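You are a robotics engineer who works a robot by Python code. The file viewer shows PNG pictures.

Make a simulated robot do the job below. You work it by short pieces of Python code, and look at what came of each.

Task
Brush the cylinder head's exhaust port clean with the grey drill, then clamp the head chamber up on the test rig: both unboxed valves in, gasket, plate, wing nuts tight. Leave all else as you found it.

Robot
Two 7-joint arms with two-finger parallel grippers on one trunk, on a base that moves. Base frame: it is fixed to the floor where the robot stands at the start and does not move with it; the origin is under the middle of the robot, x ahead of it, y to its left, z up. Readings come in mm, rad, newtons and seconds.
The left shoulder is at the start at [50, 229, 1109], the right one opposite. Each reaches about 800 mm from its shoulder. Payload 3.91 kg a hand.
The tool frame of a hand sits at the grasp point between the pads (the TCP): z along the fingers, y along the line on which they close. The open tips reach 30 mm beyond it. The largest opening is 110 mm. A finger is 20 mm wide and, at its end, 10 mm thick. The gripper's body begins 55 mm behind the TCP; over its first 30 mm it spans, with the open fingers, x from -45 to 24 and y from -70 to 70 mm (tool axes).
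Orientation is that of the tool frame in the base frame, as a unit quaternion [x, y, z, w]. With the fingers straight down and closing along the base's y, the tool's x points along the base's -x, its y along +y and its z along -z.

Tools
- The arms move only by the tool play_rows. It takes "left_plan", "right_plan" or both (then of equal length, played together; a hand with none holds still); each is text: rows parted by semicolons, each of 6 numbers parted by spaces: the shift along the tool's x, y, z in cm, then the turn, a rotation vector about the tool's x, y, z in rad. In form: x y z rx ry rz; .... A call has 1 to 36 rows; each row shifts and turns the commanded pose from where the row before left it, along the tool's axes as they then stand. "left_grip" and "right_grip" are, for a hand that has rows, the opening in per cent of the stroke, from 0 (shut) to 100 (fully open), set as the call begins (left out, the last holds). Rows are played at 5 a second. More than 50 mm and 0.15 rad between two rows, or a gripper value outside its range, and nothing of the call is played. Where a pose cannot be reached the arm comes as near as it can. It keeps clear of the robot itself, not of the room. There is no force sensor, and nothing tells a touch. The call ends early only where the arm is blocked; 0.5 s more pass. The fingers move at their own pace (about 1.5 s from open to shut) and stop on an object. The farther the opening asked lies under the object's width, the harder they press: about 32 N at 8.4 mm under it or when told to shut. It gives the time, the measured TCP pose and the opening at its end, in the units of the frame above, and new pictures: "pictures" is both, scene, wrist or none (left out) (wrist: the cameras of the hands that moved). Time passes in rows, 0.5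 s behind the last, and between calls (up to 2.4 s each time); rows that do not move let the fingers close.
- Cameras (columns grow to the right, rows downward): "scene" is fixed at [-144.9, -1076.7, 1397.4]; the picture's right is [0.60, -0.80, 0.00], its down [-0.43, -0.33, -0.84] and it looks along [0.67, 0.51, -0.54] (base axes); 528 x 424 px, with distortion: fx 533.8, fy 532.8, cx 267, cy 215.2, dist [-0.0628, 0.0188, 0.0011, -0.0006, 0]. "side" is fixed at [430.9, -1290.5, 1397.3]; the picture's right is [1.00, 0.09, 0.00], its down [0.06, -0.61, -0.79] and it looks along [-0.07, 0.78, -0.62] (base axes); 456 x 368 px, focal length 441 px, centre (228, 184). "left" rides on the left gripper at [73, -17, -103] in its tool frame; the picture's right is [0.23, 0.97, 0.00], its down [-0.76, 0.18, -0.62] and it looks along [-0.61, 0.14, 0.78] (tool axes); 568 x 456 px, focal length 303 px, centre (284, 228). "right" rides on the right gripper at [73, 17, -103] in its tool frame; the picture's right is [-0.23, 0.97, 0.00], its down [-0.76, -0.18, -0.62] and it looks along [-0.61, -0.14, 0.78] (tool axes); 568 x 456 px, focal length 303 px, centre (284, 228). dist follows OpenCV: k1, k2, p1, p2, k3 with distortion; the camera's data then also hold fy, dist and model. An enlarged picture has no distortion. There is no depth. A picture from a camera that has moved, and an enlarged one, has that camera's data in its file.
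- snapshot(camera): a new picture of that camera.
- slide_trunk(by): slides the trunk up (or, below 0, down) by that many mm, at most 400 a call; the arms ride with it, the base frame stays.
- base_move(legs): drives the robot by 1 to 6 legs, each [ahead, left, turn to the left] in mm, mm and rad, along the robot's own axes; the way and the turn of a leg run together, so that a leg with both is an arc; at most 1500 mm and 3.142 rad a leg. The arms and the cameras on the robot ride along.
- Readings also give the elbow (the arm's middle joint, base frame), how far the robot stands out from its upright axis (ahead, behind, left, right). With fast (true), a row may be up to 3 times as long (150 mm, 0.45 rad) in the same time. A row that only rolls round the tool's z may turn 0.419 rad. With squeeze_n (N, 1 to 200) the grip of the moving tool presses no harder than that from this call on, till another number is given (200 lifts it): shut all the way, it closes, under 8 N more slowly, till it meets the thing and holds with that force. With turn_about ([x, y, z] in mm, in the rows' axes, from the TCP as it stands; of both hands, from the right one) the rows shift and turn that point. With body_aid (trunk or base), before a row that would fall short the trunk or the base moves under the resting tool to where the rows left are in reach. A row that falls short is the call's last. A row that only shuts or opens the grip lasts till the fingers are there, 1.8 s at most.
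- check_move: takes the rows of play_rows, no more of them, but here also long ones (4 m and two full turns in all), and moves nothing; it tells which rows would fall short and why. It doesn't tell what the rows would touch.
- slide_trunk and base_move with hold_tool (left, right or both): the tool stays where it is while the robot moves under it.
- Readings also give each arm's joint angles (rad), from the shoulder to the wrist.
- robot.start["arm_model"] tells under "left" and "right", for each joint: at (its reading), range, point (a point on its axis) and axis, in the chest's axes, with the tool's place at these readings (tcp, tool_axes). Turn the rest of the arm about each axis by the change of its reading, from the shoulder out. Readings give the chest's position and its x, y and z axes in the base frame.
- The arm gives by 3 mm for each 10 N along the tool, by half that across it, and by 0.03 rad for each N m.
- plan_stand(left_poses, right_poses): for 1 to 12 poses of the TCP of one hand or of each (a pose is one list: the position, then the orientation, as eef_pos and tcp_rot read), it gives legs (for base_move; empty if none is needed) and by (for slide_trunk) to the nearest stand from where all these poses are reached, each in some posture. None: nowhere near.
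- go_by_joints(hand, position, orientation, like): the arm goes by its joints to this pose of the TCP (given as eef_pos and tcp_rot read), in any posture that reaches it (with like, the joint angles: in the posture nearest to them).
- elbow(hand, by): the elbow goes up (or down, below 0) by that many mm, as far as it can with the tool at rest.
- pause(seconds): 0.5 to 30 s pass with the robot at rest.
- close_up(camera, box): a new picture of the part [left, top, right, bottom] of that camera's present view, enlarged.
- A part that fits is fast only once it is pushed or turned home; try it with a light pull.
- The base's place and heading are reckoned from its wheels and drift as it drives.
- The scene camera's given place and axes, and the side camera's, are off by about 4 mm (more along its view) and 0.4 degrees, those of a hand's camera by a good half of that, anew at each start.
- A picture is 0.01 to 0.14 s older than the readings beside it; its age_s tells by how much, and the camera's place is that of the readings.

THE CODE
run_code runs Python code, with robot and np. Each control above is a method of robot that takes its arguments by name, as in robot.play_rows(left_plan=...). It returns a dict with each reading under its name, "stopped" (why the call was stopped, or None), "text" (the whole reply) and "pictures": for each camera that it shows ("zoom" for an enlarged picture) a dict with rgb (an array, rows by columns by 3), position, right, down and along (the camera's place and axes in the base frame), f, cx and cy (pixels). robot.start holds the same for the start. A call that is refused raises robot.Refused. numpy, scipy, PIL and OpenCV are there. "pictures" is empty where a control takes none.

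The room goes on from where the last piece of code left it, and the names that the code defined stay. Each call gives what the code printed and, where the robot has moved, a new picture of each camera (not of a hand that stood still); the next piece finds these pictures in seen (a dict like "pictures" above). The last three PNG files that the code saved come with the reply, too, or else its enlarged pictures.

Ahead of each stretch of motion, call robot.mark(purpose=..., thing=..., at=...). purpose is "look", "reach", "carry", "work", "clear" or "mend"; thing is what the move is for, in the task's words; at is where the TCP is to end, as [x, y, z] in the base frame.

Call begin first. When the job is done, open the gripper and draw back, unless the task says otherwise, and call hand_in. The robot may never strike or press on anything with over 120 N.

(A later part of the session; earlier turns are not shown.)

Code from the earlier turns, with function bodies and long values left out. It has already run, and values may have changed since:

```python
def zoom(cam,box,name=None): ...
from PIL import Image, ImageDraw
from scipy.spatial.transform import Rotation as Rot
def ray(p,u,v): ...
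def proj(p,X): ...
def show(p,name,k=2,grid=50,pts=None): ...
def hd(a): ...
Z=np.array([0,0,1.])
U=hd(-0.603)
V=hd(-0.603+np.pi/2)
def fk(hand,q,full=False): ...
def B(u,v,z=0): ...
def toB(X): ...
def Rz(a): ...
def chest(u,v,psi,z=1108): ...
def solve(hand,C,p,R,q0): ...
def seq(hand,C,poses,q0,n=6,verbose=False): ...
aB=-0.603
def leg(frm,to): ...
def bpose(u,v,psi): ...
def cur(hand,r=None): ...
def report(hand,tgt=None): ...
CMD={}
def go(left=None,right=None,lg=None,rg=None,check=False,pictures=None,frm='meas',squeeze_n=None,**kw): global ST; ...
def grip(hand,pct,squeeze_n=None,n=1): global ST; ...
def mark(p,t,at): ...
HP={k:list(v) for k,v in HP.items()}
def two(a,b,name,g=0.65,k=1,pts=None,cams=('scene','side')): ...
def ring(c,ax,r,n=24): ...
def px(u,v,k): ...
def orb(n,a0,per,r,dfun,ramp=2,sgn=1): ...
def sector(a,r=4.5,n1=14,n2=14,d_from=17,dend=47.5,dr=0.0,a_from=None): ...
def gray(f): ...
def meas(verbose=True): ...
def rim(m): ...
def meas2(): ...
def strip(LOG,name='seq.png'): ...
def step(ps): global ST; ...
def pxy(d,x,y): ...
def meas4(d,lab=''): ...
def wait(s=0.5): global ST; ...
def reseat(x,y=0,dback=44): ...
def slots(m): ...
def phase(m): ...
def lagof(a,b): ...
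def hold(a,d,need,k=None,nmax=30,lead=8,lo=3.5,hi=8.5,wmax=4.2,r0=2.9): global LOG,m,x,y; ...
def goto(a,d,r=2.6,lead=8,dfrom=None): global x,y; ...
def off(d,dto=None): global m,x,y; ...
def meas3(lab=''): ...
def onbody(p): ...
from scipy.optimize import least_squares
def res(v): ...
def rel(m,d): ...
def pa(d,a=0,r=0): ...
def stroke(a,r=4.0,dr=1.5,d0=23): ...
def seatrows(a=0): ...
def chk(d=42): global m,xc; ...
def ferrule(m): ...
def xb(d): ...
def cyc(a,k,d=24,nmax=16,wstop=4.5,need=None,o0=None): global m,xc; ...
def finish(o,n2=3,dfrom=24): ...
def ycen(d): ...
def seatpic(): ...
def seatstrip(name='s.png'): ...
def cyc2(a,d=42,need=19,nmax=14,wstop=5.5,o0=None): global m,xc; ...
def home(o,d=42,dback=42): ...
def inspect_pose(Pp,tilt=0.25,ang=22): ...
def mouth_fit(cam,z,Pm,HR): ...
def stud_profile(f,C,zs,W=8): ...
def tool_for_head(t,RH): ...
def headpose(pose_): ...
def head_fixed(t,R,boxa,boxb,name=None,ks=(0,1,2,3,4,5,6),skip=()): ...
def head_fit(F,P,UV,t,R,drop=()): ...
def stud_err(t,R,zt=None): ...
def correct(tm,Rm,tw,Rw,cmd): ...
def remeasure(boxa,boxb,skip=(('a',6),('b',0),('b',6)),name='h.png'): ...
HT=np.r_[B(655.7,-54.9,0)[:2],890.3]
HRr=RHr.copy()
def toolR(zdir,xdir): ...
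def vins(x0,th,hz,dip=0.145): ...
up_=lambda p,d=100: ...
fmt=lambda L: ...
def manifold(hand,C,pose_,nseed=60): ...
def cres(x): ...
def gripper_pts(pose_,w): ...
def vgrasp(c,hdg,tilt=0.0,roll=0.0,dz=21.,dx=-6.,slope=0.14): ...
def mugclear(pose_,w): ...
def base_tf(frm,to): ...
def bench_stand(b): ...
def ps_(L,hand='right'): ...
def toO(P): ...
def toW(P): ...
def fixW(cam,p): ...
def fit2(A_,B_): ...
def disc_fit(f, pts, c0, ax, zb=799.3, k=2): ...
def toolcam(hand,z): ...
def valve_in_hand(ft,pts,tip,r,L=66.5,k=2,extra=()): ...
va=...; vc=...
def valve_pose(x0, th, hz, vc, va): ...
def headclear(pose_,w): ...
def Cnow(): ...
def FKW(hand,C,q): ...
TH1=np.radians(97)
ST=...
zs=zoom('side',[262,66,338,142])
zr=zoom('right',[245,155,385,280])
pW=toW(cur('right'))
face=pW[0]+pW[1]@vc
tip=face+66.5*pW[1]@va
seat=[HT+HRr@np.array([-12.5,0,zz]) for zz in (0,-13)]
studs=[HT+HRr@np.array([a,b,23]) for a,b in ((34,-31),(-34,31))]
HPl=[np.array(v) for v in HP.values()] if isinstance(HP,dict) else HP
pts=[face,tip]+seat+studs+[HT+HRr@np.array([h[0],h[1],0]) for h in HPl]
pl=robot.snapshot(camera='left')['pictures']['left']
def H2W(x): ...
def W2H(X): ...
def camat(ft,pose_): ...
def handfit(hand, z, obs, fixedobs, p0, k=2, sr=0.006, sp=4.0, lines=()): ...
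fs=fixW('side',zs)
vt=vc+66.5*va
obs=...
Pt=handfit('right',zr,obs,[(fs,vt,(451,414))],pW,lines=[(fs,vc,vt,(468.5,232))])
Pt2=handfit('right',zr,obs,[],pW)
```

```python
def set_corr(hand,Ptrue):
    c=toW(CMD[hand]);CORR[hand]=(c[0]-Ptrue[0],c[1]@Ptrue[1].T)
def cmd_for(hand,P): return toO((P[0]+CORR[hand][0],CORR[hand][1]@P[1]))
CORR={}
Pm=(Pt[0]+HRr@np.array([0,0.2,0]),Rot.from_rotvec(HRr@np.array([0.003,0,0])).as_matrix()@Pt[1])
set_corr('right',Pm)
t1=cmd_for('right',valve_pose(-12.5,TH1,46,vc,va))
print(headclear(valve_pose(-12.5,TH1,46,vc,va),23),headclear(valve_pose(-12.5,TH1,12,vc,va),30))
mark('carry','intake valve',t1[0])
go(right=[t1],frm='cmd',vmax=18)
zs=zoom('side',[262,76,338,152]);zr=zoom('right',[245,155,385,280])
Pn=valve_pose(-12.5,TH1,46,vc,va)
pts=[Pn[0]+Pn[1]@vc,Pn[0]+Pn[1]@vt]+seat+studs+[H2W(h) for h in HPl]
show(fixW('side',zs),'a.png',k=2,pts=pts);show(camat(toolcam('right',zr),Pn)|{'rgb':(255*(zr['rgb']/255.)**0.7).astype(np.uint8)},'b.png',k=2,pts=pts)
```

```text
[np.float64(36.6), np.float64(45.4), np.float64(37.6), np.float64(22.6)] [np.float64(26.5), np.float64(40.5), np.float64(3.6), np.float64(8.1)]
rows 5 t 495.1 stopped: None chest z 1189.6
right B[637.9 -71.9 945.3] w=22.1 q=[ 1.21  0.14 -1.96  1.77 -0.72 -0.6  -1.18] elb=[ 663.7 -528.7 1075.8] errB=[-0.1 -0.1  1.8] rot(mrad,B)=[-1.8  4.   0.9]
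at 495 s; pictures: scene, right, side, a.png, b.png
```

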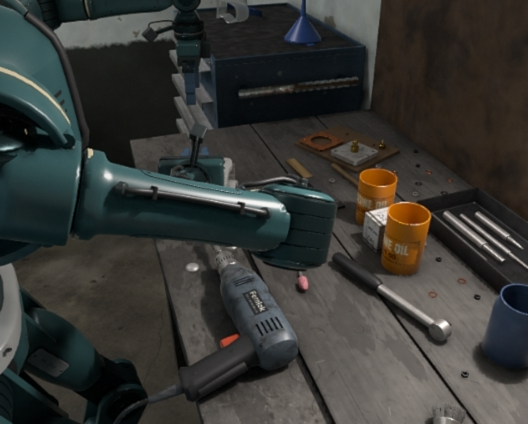

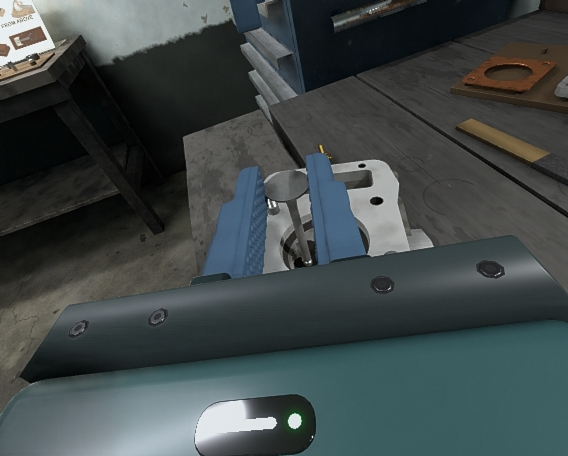

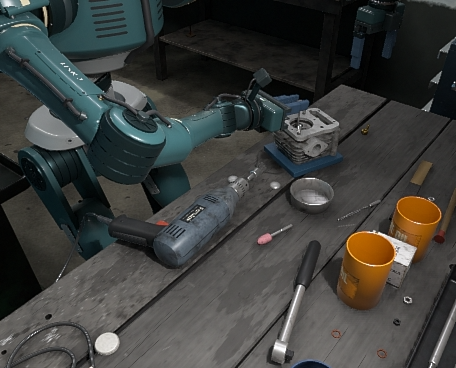

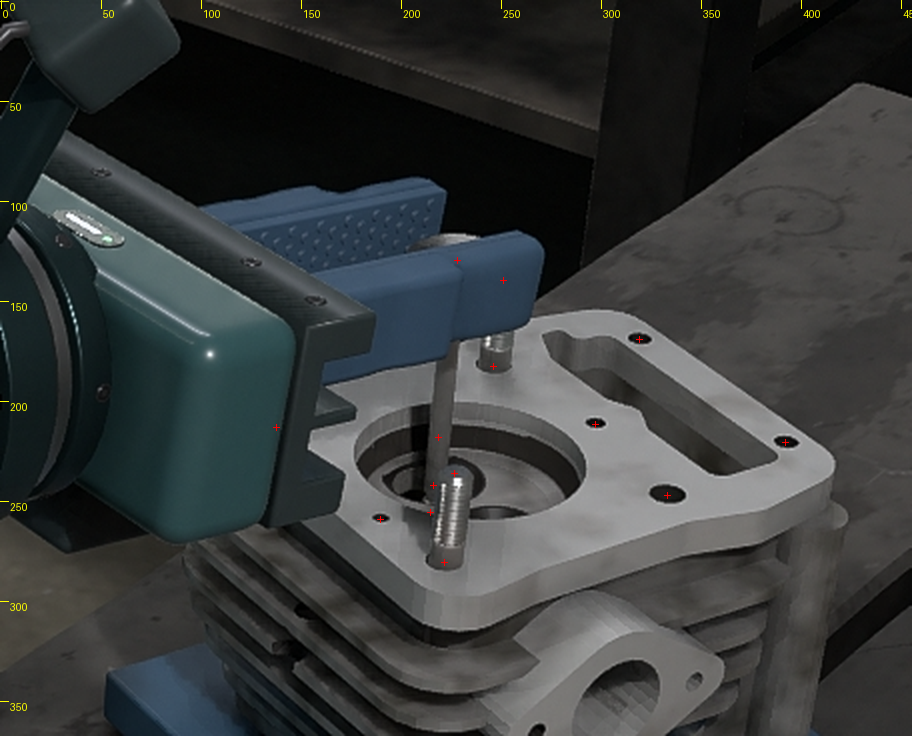

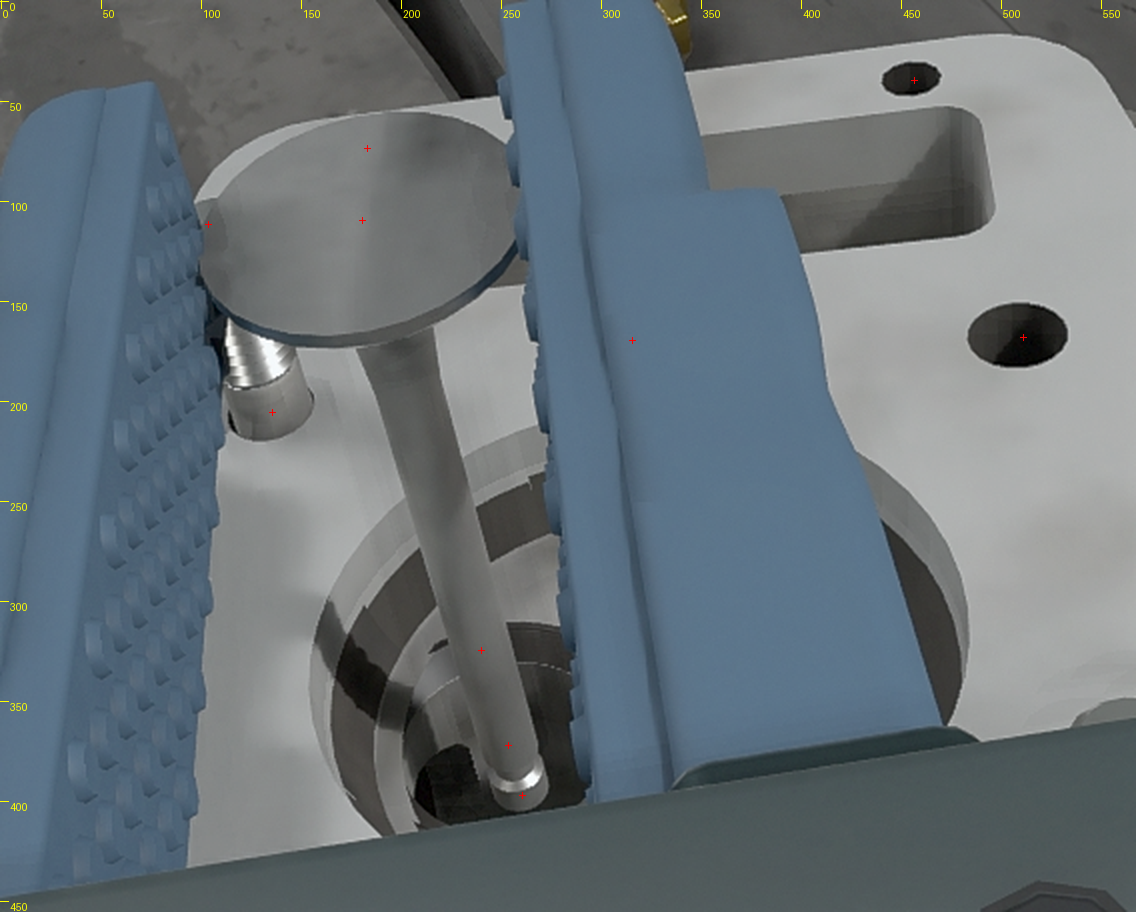

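```python
fs=fixW('side',zs)
obs=[(H2W([27.9,69.9,0]),(911,78)),(H2W([34,31,0]),(1017,335)),(H2W([-34,31,0]),(269,409))]
Pt=handfit('right',zr,obs,[],Pn,lines=[(fs,vc,vt,(448,345)),(fs,vc,vt,(440.5,440))],sr=0.004,sp=2)
print('face',W2H(Pt[0]+Pt[1]@vc),'tip',W2H(Pt[0]+Pt[1]@vt))
set_corr('right',Pt)
Pn=valve_pose(-12.5,TH1,13,vc,va);t1=cmd_for('right',Pn)
mark('carry','intake valve',t1[0])
go(right=[t1],frm='cmd',vmax=6)
zs=zoom('side',[262,86,338,162]);zr=zoom('right',[235,135,395,280])
pts=[Pn[0]+Pn[1]@vc,Pn[0]+Pn[1]@vt]+seat+studs+[H2W(h) for h in HPl]
show(fixW('side',zs),'a.png',k=2,pts=pts);show(camat(toolcam('right',zr),Pn)|{'rgb':(255*(zr['rgb']/255.)**0.7).astype(np.uint8)},'b.png',k=2,pts=pts)
```

```text
d(head) [0.39, -0.02, -0.43] rot mrad [1.0, -0.6, 1.0] res [-0.2, -0.1, 0.6, 0.2, -0.6, 0.2, 0.8, -1.3, 0.1, -0.2, -0.2, 0.0, -0.3, 0.2]
face [-12.1  -0.   45.6] tip [-12.1   0.1 -20.9]
rows 7 t 496.8 stopped: None chest z 1189.6
right B[638.2 -71.5 911.3] w=22.1 q=[ 1.11  0.13 -1.95  1.68 -0.85 -0.56 -1.13] elb=[ 648.8 -526.  1048.2] errB=[0.5 0.2 0.4] rot(mrad,B)=[0.8 3.6 3.7]
at 497 s; pictures: scene, right, side, a.png, b.png
```

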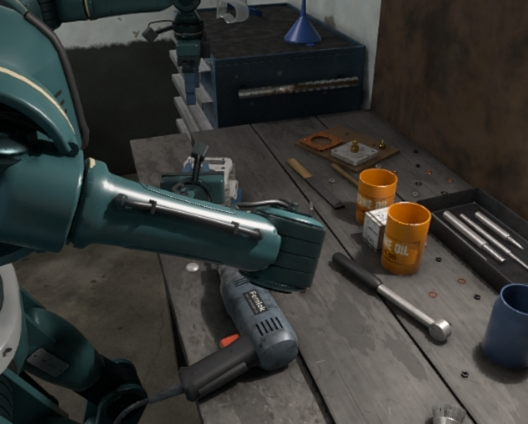

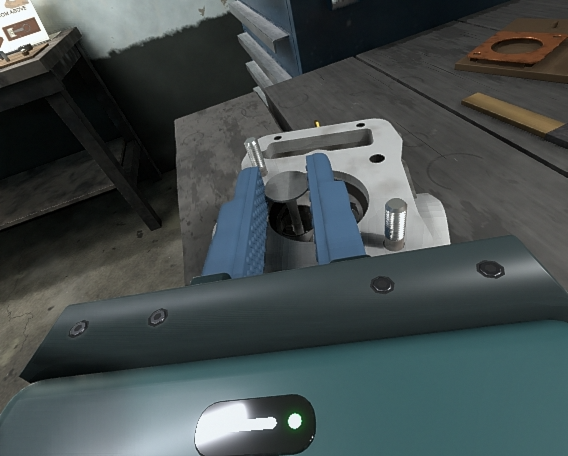

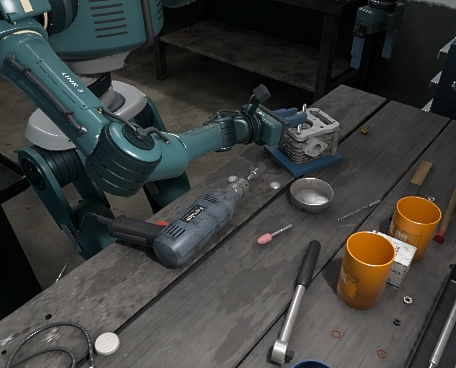

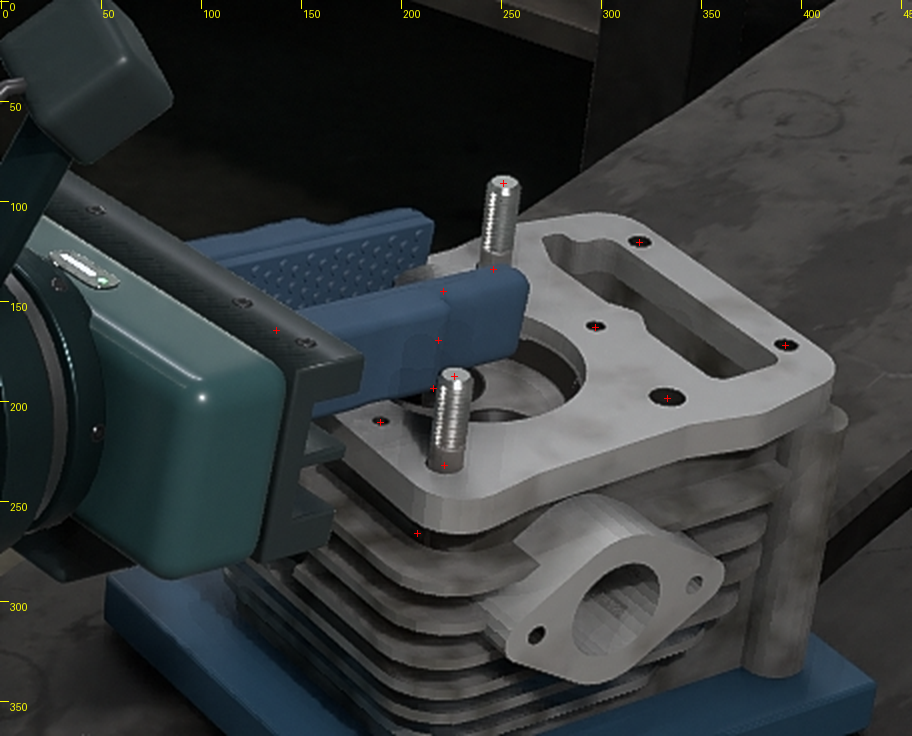

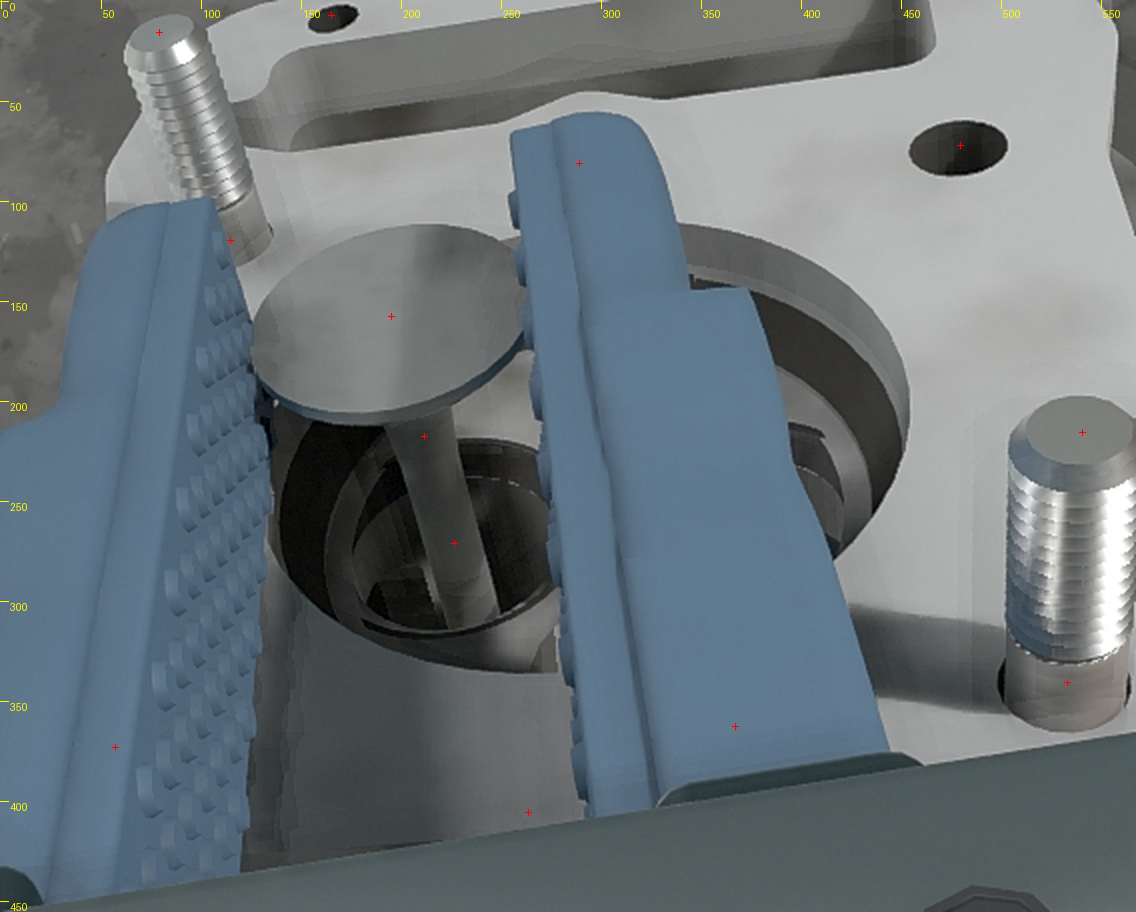

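```python
mark('clear','intake valve',CMD['right'][0])
grip('right',28)
zs=zoom('side',[262,86,338,162]);zr=zoom('right',[235,135,395,280])
pts=[H2W([-12.5,0,zz]) for zz in (0,-5,-10,-15)]+studs+[H2W(h) for h in HPl]
show(camat(toolcam('right',zr),Pn)|{'rgb':(255*(zr['rgb']/255.)**0.7).astype(np.uint8)},'b.png',k=2,pts=pts)
```

```text
stopped: None
right B[638.2 -71.5 911.2] w=31.0 q=[ 1.11  0.13 -1.95  1.68 -0.85 -0.56 -1.13] elb=[ 648.8 -526.  1048.2] errB=[0.5 0.2 0.3] rot(mrad,B)=[0.8 3.6 3.7]
at 497 s; pictures: scene, right, side, b.png
```

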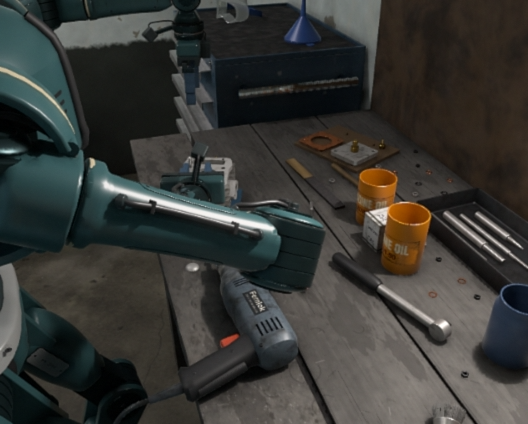

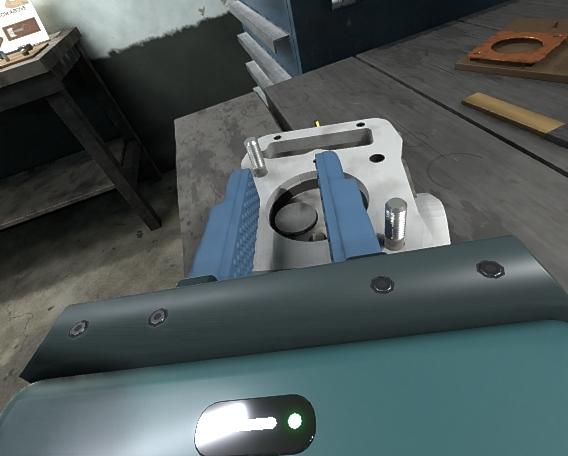

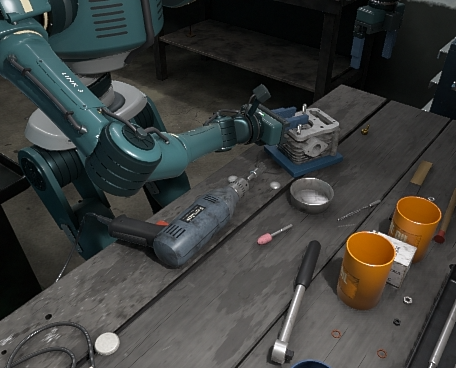

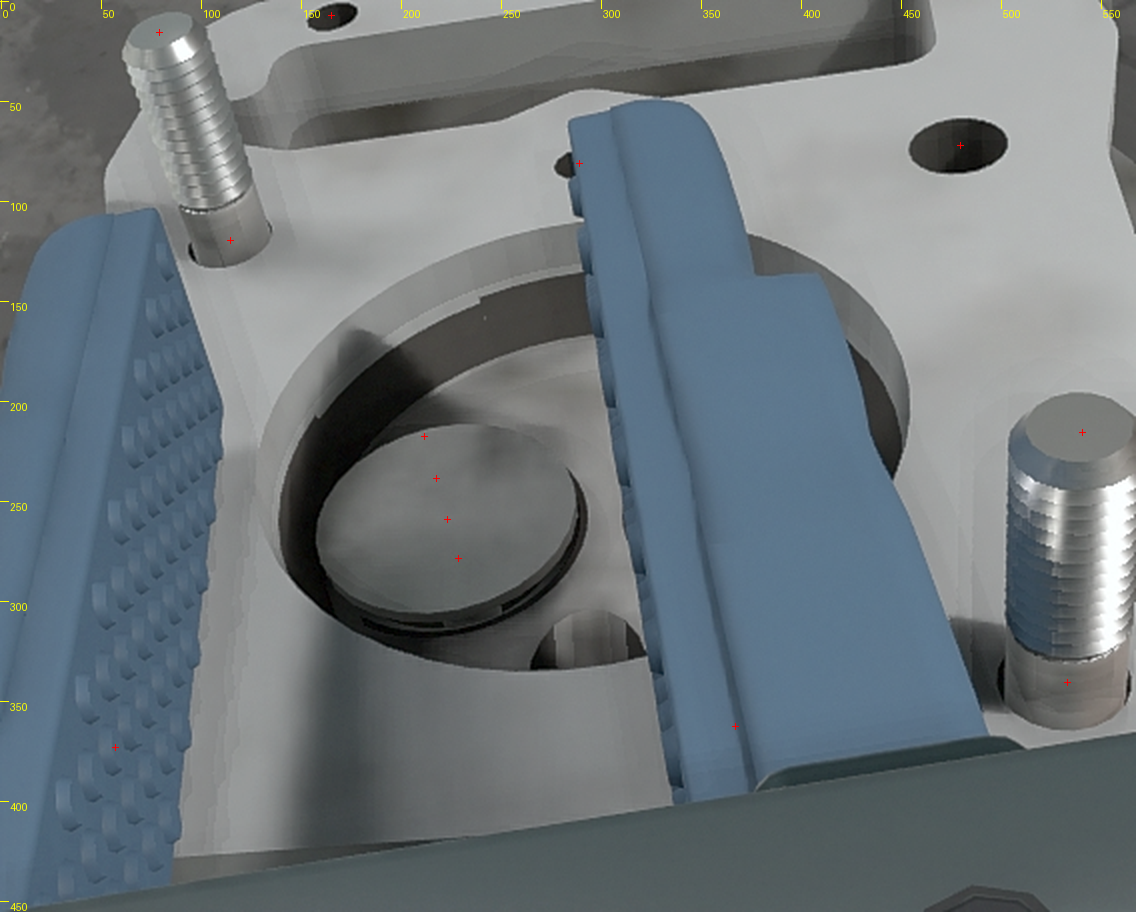

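```python
zr2=zoom('right',[268,190,332,242])
obs=[(H2W([27.9,69.9,0]),None)]
ft=toolcam('right',zr)
obs=[(H2W([-28.1,69.9,0]),(333,16)),(H2W([34,31,0]),(958,146)),(H2W([-34,31,23]),(159,30)),(H2W([34,-31,23]),(1079,427))]
Pt=handfit('right',zr,obs,[],Pn,sr=0.004,sp=2)
f2=camat(toolcam('right',zr2),Pt);f2['rgb']=(255*(zr2['rgb']/255.)**0.55).astype(np.uint8)
def hring(x0,r,z,n=36): return [H2W([x0+r*np.cos(t),r*np.sin(t),z]) for t in np.linspace(0,2*np.pi,n,endpoint=False)]
show(f2,'a.png',k=2,pts=hring(-12.5,11.5,-10)+hring(-12.5,12.2,-12.5))
F2=f2
```

```text
d(head) [0.12, -0.44, 0.06] rot mrad [2.4, -0.3, 0.9] res [-0.5, -0.1, 0.1, -0.5, 0.4, 0.3, -0.1, 0.4, -0.2, -0.2, 0.0, 0.3, -0.5, 0.2]
at 497 s; pictures: a.png
```

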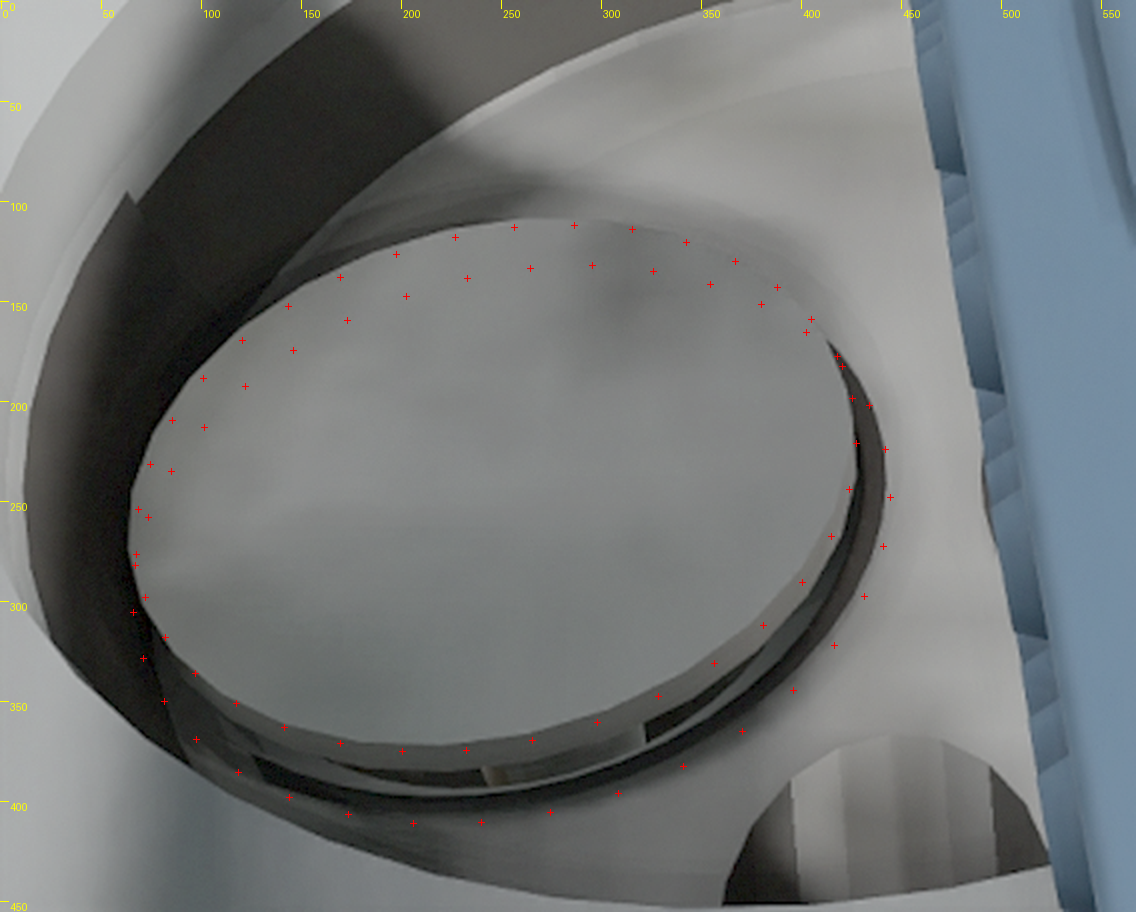

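```python
c2=B(958,-768,809.3)
for st_ in ((325,-322,0.27),(325,-345,0.27),(325,-345,0.15),(325,-370,0.15),(325,-370,0.27),(330,-400,0.2)):
  for cz in (1190,1140):
    C2=chest(*st_,cz);out=[]
    g=vgrasp(c2,0.31,0,0,24,-4.5)
    s=seq('right',C2,[up_(g,150),g],[1.15,.74,-.8,.88,-1.93,1.66,.33])
    ex=[valve_pose(13.5,np.radians(123.5),h,vc,va) for h in (100,46,12)]
    qe,e=solve('right',C2,ex[0][0],ex[0][1],np.array([1.35,0.03,-2.16,1.35,-1.89,-0.48,0.17]))
    sh=C2[0]+C2[1]@np.array([50,-229,0]);d=np.linalg.norm(g[0]-190*g[1][:,2]-sh)
    print(st_,cz,'grasp',fmt(s),'%.0f'%d,'| ins',fmt(seq('right',C2,ex,qe)),qe.round(2).tolist())
```

```text
(325, -322, 0.27) 1190 grasp 0/0.30 0/0.44 602 | ins 0/0.52 0/0.45 0/0.41 [1.5, 0.34, -2.05, 1.78, -1.76, -0.33, -0.0]
(325, -322, 0.27) 1140 grasp 0/0.20 0/0.51 591 | ins 0/0.57 0/0.51 0/0.46 [1.6, 0.38, -1.99, 1.86, -1.68, -0.26, 0.01]
(325, -345, 0.27) 1190 grasp 0/0.28 0/0.58 594 | ins 0/0.54 0/0.47 0/0.42 [1.49, 0.28, -2.03, 1.72, -1.74, -0.32, 0.01]
(325, -345, 0.27) 1140 grasp 0/0.18 0/0.50 582 | ins 0/0.59 0/0.52 0/0.48 [1.59, 0.31, -1.97, 1.79, -1.66, -0.25, 0.01]
(325, -345, 0.15) 1190 grasp 0/0.31 1/0.10 613 | ins 0/0.47 0/0.41 0/0.36 [1.55, 0.1, -2.09, 1.6, -1.86, -0.4, 0.21]
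(325, -345, 0.15) 1140 grasp 0/0.22 0/0.47 601 | ins 0/0.52 0/0.47 0/0.43 [1.65, 0.13, -2.04, 1.68, -1.83, -0.34, 0.26]
(325, -370, 0.15) 1190 grasp 0/0.29 0/0.39 605 | ins 0/0.42 0/0.37 0/0.34 [1.54, 0.02, -2.09, 1.52, -1.86, -0.4, 0.25]
(325, -370, 0.15) 1140 grasp 0/0.19 0/0.50 593 | ins 0/0.45 0/0.42 0/0.39 [1.64, 0.05, -2.03, 1.6, -1.83, -0.34, 0.29]
(325, -370, 0.27) 1190 grasp 0/0.27 0/0.60 585 | ins 0/0.55 0/0.48 0/0.43 [1.48, 0.2, -2.01, 1.64, -1.74, -0.31, 0.04]
(325, -370, 0.27) 1140 grasp 0/0.17 0/0.49 573 | ins 0/0.61 0/0.54 0/0.49 [1.57, 0.23, -1.95, 1.71, -1.66, -0.24, 0.03]
(330, -400, 0.2) 1190 grasp 0/0.25 0/0.58 583 | ins 0/0.41 0/0.36 0/0.32 [1.5, 0.0, -2.04, 1.48, -1.82, -0.35, 0.19]
(330, -400, 0.2) 1140 grasp 0/0.15 0/0.47 571 | ins 0/0.44 0/0.40 0/0.37 [1.6, 0.04, -1.98, 1.55, -1.77, -0.28, 0.21]
at 497 s; pictures: none, as the robot has not moved
```

```python
t=(CMD['right'][0]+90*Z,CMD['right'][1])
mark('clear','intake valve',t[0])
go(right=[t],frm='cmd',vmax=35)
b0=ST['robot x, y, heading'];b1=bpose(325,-335,0.27)
g2=vgrasp(c2,0.31,0,0,24,-4.5)
mark('reach','exhaust valve',g2[0])
ST=robot.base_move(legs=[leg(b0,b1)]);print(ST['stopped'],bench_stand(ST['robot x, y, heading']),ST['stands out'])
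for h in('left','right'): CMD[h]=cur(h);report(h)
```

```text
rows 4 t 498.6 stopped: None chest z 1189.7
right B[ 639.3  -73.1 1001.2] w=31.0 q=[ 1.37  0.15 -1.94  1.89 -0.52 -0.65 -1.24] elb=[ 678.5 -525.6 1122.2] errB=[ 1.7 -1.4  0.3] rot(mrad,B)=[-2.3  4.1  5. ]
stopped in leg 1: the robot was blocked (the scanner: something stands in the base's way); the commanded pose is now the measured one (np.float64(295.3479124880258), np.float64(-312.0345342890197), 0.121) [495.0, 295.0, 579.0, 318.0]
left B[687.8 193.  997.8] w=101.1 q=[ 1.38  1.29 -1.33  1.58  1.52 -1.62 -0.1 ] elb=[ 386.1  222.5 1174.1]
right B[ 639.1  -72.3 1001.9] w=31.0 q=[ 1.37  0.15 -1.94  1.89 -0.52 -0.64 -1.24] elb=[ 679.5 -526.8 1121.1]
at 501 s; pictures: scene, right, side
```

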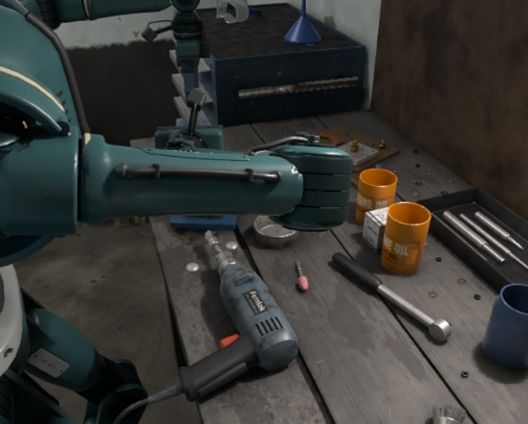

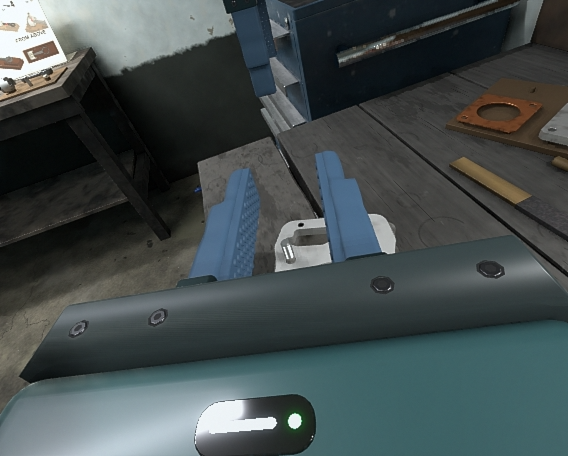

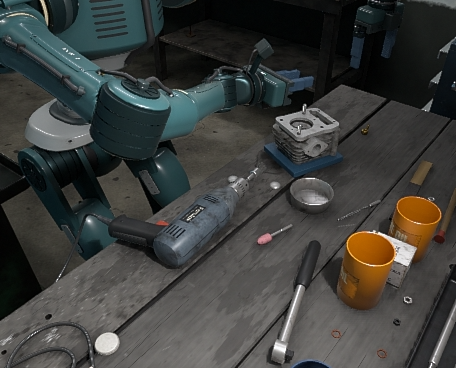

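```python
print(ST['text'])
za=zoom('scene',[0,200,280,424]);zb=zoom('side',[0,80,280,306])
two(za,zb,'a.png',g=0.5,k=2)
```

```text
clock: 500.7
left_eef_pos: [675.9, -231.1, 997.8]
left_tcp_rot: [0.421, 0.907, 0.001, 0.001]
left_gripper_width: 101.1
left_joint angles: [1.379, 1.29, -1.335, 1.583, 1.517, -1.621, -0.103]
left_elbow: [444.2, -35.7, 1174.1]
right_eef_pos: [485.4, -422.0, 1001.9]
right_tcp_rot: [0.703, 0.264, 0.619, -0.23]
right_gripper_width: 31.0
right_joint angles: [1.368, 0.147, -1.937, 1.89, -0.518, -0.644, -1.243]
right_elbow: [260.9, -819.3, 1121.1]
trunk travel left (down, up): [-410.0, 93.0]
robot x, y, heading: [66.3, -424.5, -0.482]
stands out: [495.0, 295.0, 579.0, 318.0]
chest position: [68.6, -429.8, 1190.2]
chest axes: [[0.8868, -0.4622, 0.0], [0.4622, 0.8868, 0.0], [0.0, 0.0, 1.0]]
stopped in leg 1: the robot was blocked (the scanner: something stands in the base's way); the commanded pose is now the measured one
at 501 s; pictures: a.png
```

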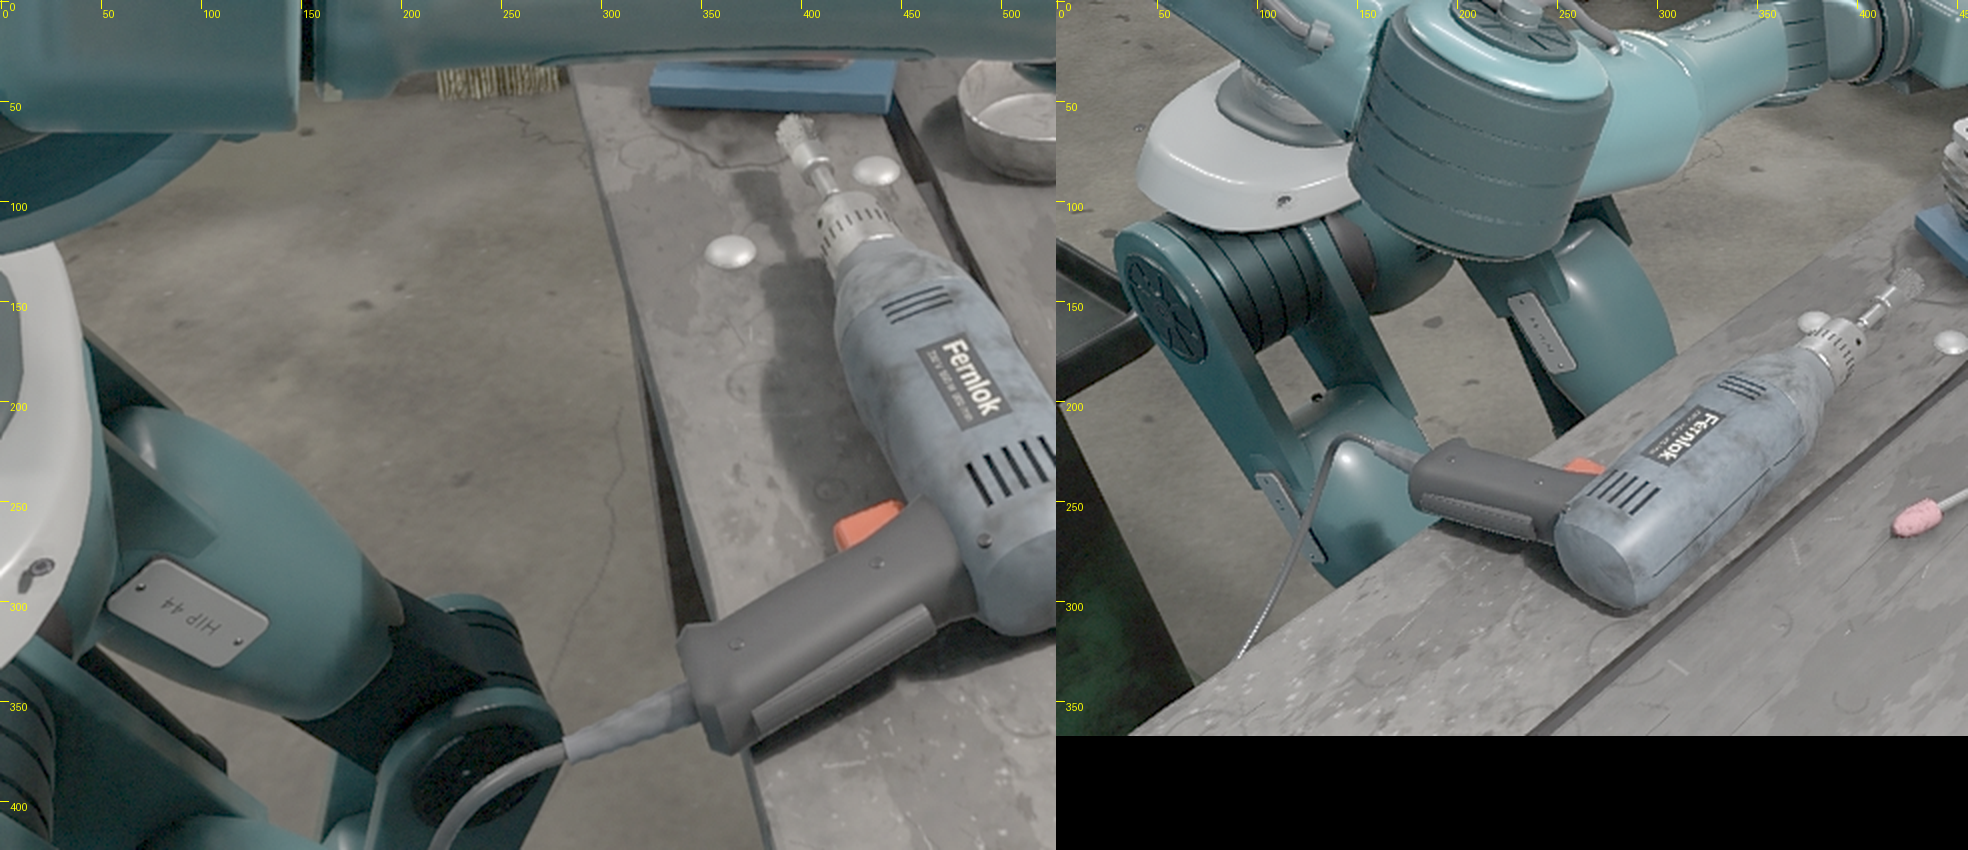

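```python
s0=robot.start['pictures'];print(robot.start['stands out'],robot.start['chest position'],robot.start['trunk travel left (down, up)'])
two(s0['scene'],s0['side'],'a.png',g=0.5,k=2)
fa=fixW('scene',za);fb=fixW('side',zb)
for nm,f_,uv in (('left knee front',fa,(560,720)),('left knee top',fa,(470,595)),('dark',fa,(672,600)),('dark',fa,(650,420))):
    o,d=ray(f_,*px(*uv,2));print(nm,[toB(o+d*(zz-o[2])/d[2]).round(0).tolist() for zz in (700,550,400,200,0)])
for nm,uv in (('bin corner',(1150-1056,335)),('bin edge',(1062-1056,400)),('bin',(1195-1056,685)),('bin far',(1058-1056,240))):
    o,d=ray(fb,*px(*uv,2));print(nm,[toB(o+d*(zz-o[2])/d[2]).round(0).tolist() for zz in (900,800,700,550,400,200,0)])
```

```text
[461.0, 295.0, 319.0, 601.0] [-0.6, 0.5, 1108.0] [-329.0, 174.0]
left knee front [[476.0, -387.0, 700.0], [473.0, -261.0, 550.0], [471.0, -135.0, 400.0], [467.0, 33.0, 200.0], [463.0, 201.0, 0.0]]
left knee top [[446.0, -304.0, 700.0], [437.0, -161.0, 550.0], [428.0, -17.0, 400.0], [415.0, 175.0, 200.0], [403.0, 367.0, 0.0]]
dark [[533.0, -336.0, 700.0], [543.0, -199.0, 550.0], [552.0, -63.0, 400.0], [565.0, 120.0, 200.0], [578.0, 303.0, -0.0]]
dark [[543.0, -216.0, 700.0], [555.0, -53.0, 550.0], [567.0, 110.0, 400.0], [582.0, 327.0, 200.0], [598.0, 544.0, 0.0]]
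bin corner [[396.0, -569.0, 900.0], [256.0, -518.0, 800.0], [117.0, -467.0, 700.0], [-91.0, -391.0, 550.0], [-300.0, -315.0, 400.0], [-578.0, -213.0, 200.0], [-857.0, -111.0, 0.0]]
bin edge [[411.0, -629.0, 900.0], [275.0, -590.0, 800.0], [139.0, -552.0, 700.0], [-65.0, -494.0, 550.0], [-269.0, -435.0, 400.0], [-541.0, -358.0, 200.0], [-813.0, -281.0, 0.0]]
bin [[634.0, -688.0, 900.0], [543.0, -661.0, 800.0], [452.0, -634.0, 700.0], [315.0, -594.0, 550.0], [178.0, -553.0, 400.0], [-4.0, -499.0, 200.0], [-186.0, -446.0, 0.0]]
bin far [[265.0, -554.0, 900.0], [100.0, -500.0, 800.0], [-66.0, -446.0, 700.0], [-314.0, -366.0, 550.0], [-562.0, -285.0, 400.0], [-893.0, -177.0, 200.0], [-1224.0, -69.0, 0.0]]
at 501 s; pictures: a.png
```

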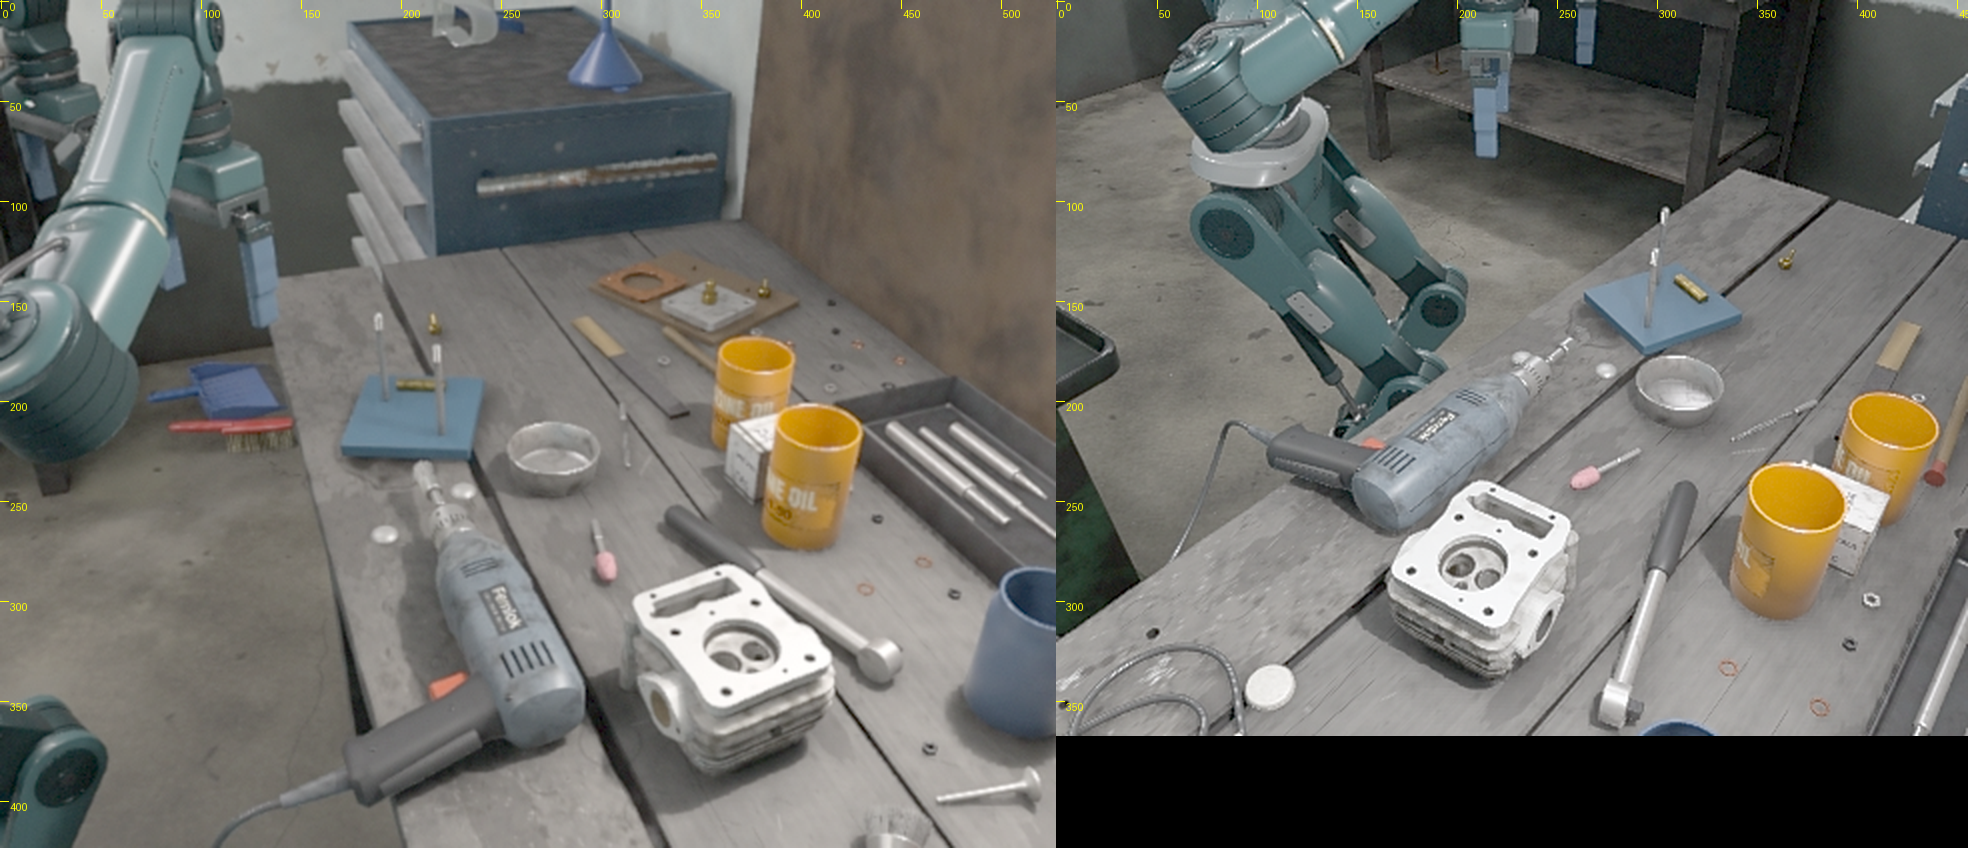

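```python
p0=s0['scene'];o,d=ray(p0,*px(106,755,2));print([ (o+d*(zz-o[2])/d[2]).round(0).tolist() for zz in (600,550,500,450,400)])
stn=bench_stand(ST['robot x, y, heading']);print(stn)
for cz in (1190,1140,1110):
  C2=chest(*stn,cz);sh=C2[0]+C2[1]@np.array([50,-229,0])
  for tl,rl in ((0.14,0),(0.14,0.1),(0.14,-0.1),(0.14,0.2),(0.14,-0.2),(0.2,0.15),(0.2,-0.15),(-0.14,0)):
    g=vgrasp(c2+np.array([3.5*U[0]+4.7*V[0],3.5*U[1]+4.7*V[1],0])*0,0.31,tl,rl,26,-4.5)
    d=np.linalg.norm(g[0]-190*g[1][:,2]-sh)
    print(cz,tl,rl,'%.0f'%d,fmt(seq('right',C2,[up_(g,110),g],[1.15,.74,-.8,.88,-1.93,1.66,.33])) if d<615 else '')
```

```text
[[145.0, -351.0, 600.0], [163.0, -305.0, 550.0], [181.0, -260.0, 500.0], [199.0, -214.0, 450.0], [217.0, -169.0, 400.0]]
(np.float64(295.3479124880258), np.float64(-312.0345342890197), 0.121)
1190 0.14 0 633 
1190 0.14 0.1 648 
1190 0.14 -0.1 620 
1190 0.14 0.2 663 
1190 0.14 -0.2 609 0/0.59 0/0.29
1190 0.2 0.15 647 
1190 0.2 -0.15 605 0/0.62 0/0.38
1190 -0.14 0 679 
1140 0.14 0 622 
1140 0.14 0.1 636 
1140 0.14 -0.1 609 0/0.48 0/0.29
1140 0.14 0.2 652 
1140 0.14 -0.2 597 0/0.49 0/0.54
1140 0.2 0.15 635 
1140 0.2 -0.15 593 0/0.51 0/0.59
1140 -0.14 0 668 
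1110 0.14 0 617 
1110 0.14 0.1 632 
1110 0.14 -0.1 604 0/0.43 0/0.42
1110 0.14 0.2 647 
1110 0.14 -0.2 591 0/0.43 0/0.61
1110 0.2 0.15 630 
1110 0.2 -0.15 588 0/0.46 0/0.65
1110 -0.14 0 663
at 501 s; pictures: none, as the robot has not moved
```

```python
C=(np.array(ST['chest position']),Rz(ST['robot x, y, heading'][2]))
g2=toO(vgrasp(c2,0.31,0.15,-0.11,26,-4.5))
pre=(g2[0]+165*Z-12*g2[1][:,2],g2[1])
q0=np.array(ST['right_joint angles'])
def jpath(hand,C,q0,q1,extra=None):
    for t in np.linspace(0,1,11):
        q=q0+(q1-q0)*t;p,R=FKW(hand,C,q)
        el=C[0]+C[1]@fk(hand,q,True)[2][3];wr=p-190*R[:,2]
        print('%.1f'%t,'tcp',toB(p).round(0),'tips',toB(p+R@np.array([0,0,30])).round(0),'wrist',toB(wr).round(0),'elb',toB(el).round(0), toB(p+R@extra).round(0) if extra is not None else '')
for e_,q in manifold('right',C,pre,30)[::2]: print(e_.round(0),q.round(2).tolist())
q1,e=solve('right',C,pre[0],pre[1],np.array([1.3,.5,-1.2,.8,-1.6,1.6,.33]));print(q1.round(2).tolist(),e)
jpath('right',C,q0,q1)
C2=(C[0]-75*Z,C[1])
print(fmt(seq('right',C2,[up_(pre,-75),g2],q1,verbose=True)))
```

```text
[ 650. -666. 1116.] [1.21, 0.56, -0.1, 0.67, 0.29, -1.73, 2.56]
[ 670. -615. 1119.] [1.26, 0.34, 0.52, 0.67, -0.39, -1.72, 2.34]
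[ 640. -690. 1129.] [1.25, 0.66, -0.45, 0.67, 0.63, -1.68, 2.67]
[ 684. -575. 1161.] [1.45, 0.19, 1.18, 0.67, -1.1, -1.55, 2.16]
[ 686. -569. 1205.] [1.63, 0.16, 1.68, 0.67, -1.62, -1.37, 2.12]
[ 674. -603. 1126.] [1.3, 0.29, 0.68, 0.67, 2.58, 1.69, -0.86]
[ 635. -704. 1143.] [1.31, 0.73, -0.73, 0.67, -2.26, 1.62, -0.41]
[ 632. -711. 1155.] [1.37, 0.77, -0.94, 0.67, -2.1, 1.57, -0.38]
[ 685. -573. 1167.] [1.47, 0.18, 1.26, 0.67, 1.96, 1.53, -1.0]
[ 629. -718. 1172.] [1.46, 0.81, -1.22, 0.67, -1.89, 1.5, -0.35]
[ 628. -721. 1188.] [1.55, 0.82, -1.47, 0.67, -1.7, 1.44, -0.33]
[ 627. -721. 1195.] [1.59, 0.82, -1.59, 0.67, -1.62, 1.41, -0.33]
[ 673. -601. 1262.] [1.87, 0.29, 2.43, 0.67, 0.67, 1.13, -0.89]
[1.49, 0.81, -1.29, 0.67, -1.83, 1.48, -0.34] 0.0017005226880689279
0.0 tcp [ 640.  -73. 1001.] tips [647. -44. 997.] wrist [ 592. -256. 1026.] elb [ 680. -527. 1121.] 
0.1 tcp [ 694.  -78. 1014.] tips [ 701.  -49. 1011.] wrist [ 651. -262. 1035.] elb [ 681. -547. 1126.] 
0.2 tcp [ 752.  -96. 1021.] tips [ 758.  -67. 1016.] wrist [ 711. -280. 1048.] elb [ 681. -567. 1132.] 
0.3 tcp [ 813. -129. 1021.] tips [ 820. -101. 1014.] wrist [ 768. -309. 1064.] elb [ 679. -587. 1137.] 
0.4 tcp [ 874. -180. 1018.] tips [ 883. -153. 1007.] wrist [ 820. -349. 1084.] elb [ 676. -607. 1143.] 
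0.5 tcp [ 932. -248. 1012.] tips [ 943. -224.  998.] wrist [ 865. -400. 1104.] elb [ 672. -627. 1149.] 
0.6 tcp [ 981. -335. 1008.] tips [ 993. -315.  989.] wrist [ 900. -460. 1126.] elb [ 666. -646. 1155.] 
0.7 tcp [1012. -437. 1005.] tips [1026. -423.  982.] wrist [ 925. -527. 1147.] elb [ 659. -665. 1160.] 
0.8 tcp [1021. -548. 1004.] tips [1035. -539.  979.] wrist [ 938. -599. 1167.] elb [ 650. -684. 1166.] 
0.9 tcp [1004. -658. 1007.] tips [1014. -656.  979.] wrist [ 939. -674. 1185.] elb [ 640. -702. 1171.] 
1.0 tcp [ 960. -760. 1012.] tips [ 965. -762.  983.] wrist [ 927. -749. 1199.] elb [ 628. -719. 1177.] 
right [ 1.49  0.81 -1.29  0.67 -1.83  1.48 -0.34] err 0.0 elbow [ 628.5 -719.  1101.6]
right [ 1.31  0.74 -1.29  0.54 -1.8   1.28 -0.39] err 0.0 elbow [ 634.3 -701.9 1058.7]
0/0.53 0/0.51
at 501 s; pictures: none, as the robot has not moved
```

```python
def gbj(hand,P,q):
    global ST
    ST=robot.go_by_joints(hand=hand,position=list(map(float,P[0])),orientation=list(map(float,Rot.from_matrix(P[1]).as_quat())),like=list(map(float,q)))
    CMD[hand]=P;print(ST['stopped'],ST['clock'],ST['chest position']);report(hand,P)
def trunk(by,**kw):
    global ST
    ST=robot.slide_trunk(by=by,**kw);print(ST['stopped'],ST['clock'],ST['chest position'])
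    for h in('left','right'): CMD[h]=cur(h);report(h)
mark('reach','exhaust valve',g2[0])
gbj('right',pre,q1)
trunk(-75)
zr=zoom('right',[200,100,400,260])
f=fixW('right',zr);ax=hd(aB+0.31)*np.cos(0.13)+Z*np.sin(0.13)
f['rgb']=(255*(zr['rgb']/255.)**0.7).astype(np.uint8)
show(f,'a.png',k=2,pts=ring(c2,ax,10.2)+[c2-66.5*ax])
```

```text
None 504.3 [67.5, -429.3, 1182.6]
right B[ 959.8 -760.2 1012.2] w=31.0 q=[ 1.54  0.82 -1.41  0.67 -1.75  1.46 -0.34] elb=[ 629.5 -720.3 1181.4] errB=[-0.4 -0.1 -0.1] rot(mrad,B)=[ 0.9 -1.5 -0.7]
None 505.8 [69.1, -427.9, 1107.3]
left B[687.9 193.8 924.1] w=101.1 q=[ 1.48  1.29 -1.44  1.58  1.54 -1.62 -0.1 ] elb=[ 387.9  225.5 1101.1]
right B[ 960.3 -759.5  938.5] w=31.0 q=[ 1.54  0.82 -1.41  0.67 -1.75  1.47 -0.34] elb=[ 629.9 -720.1 1106.8]
at 506 s; pictures: scene, right, left, side, a.png
```

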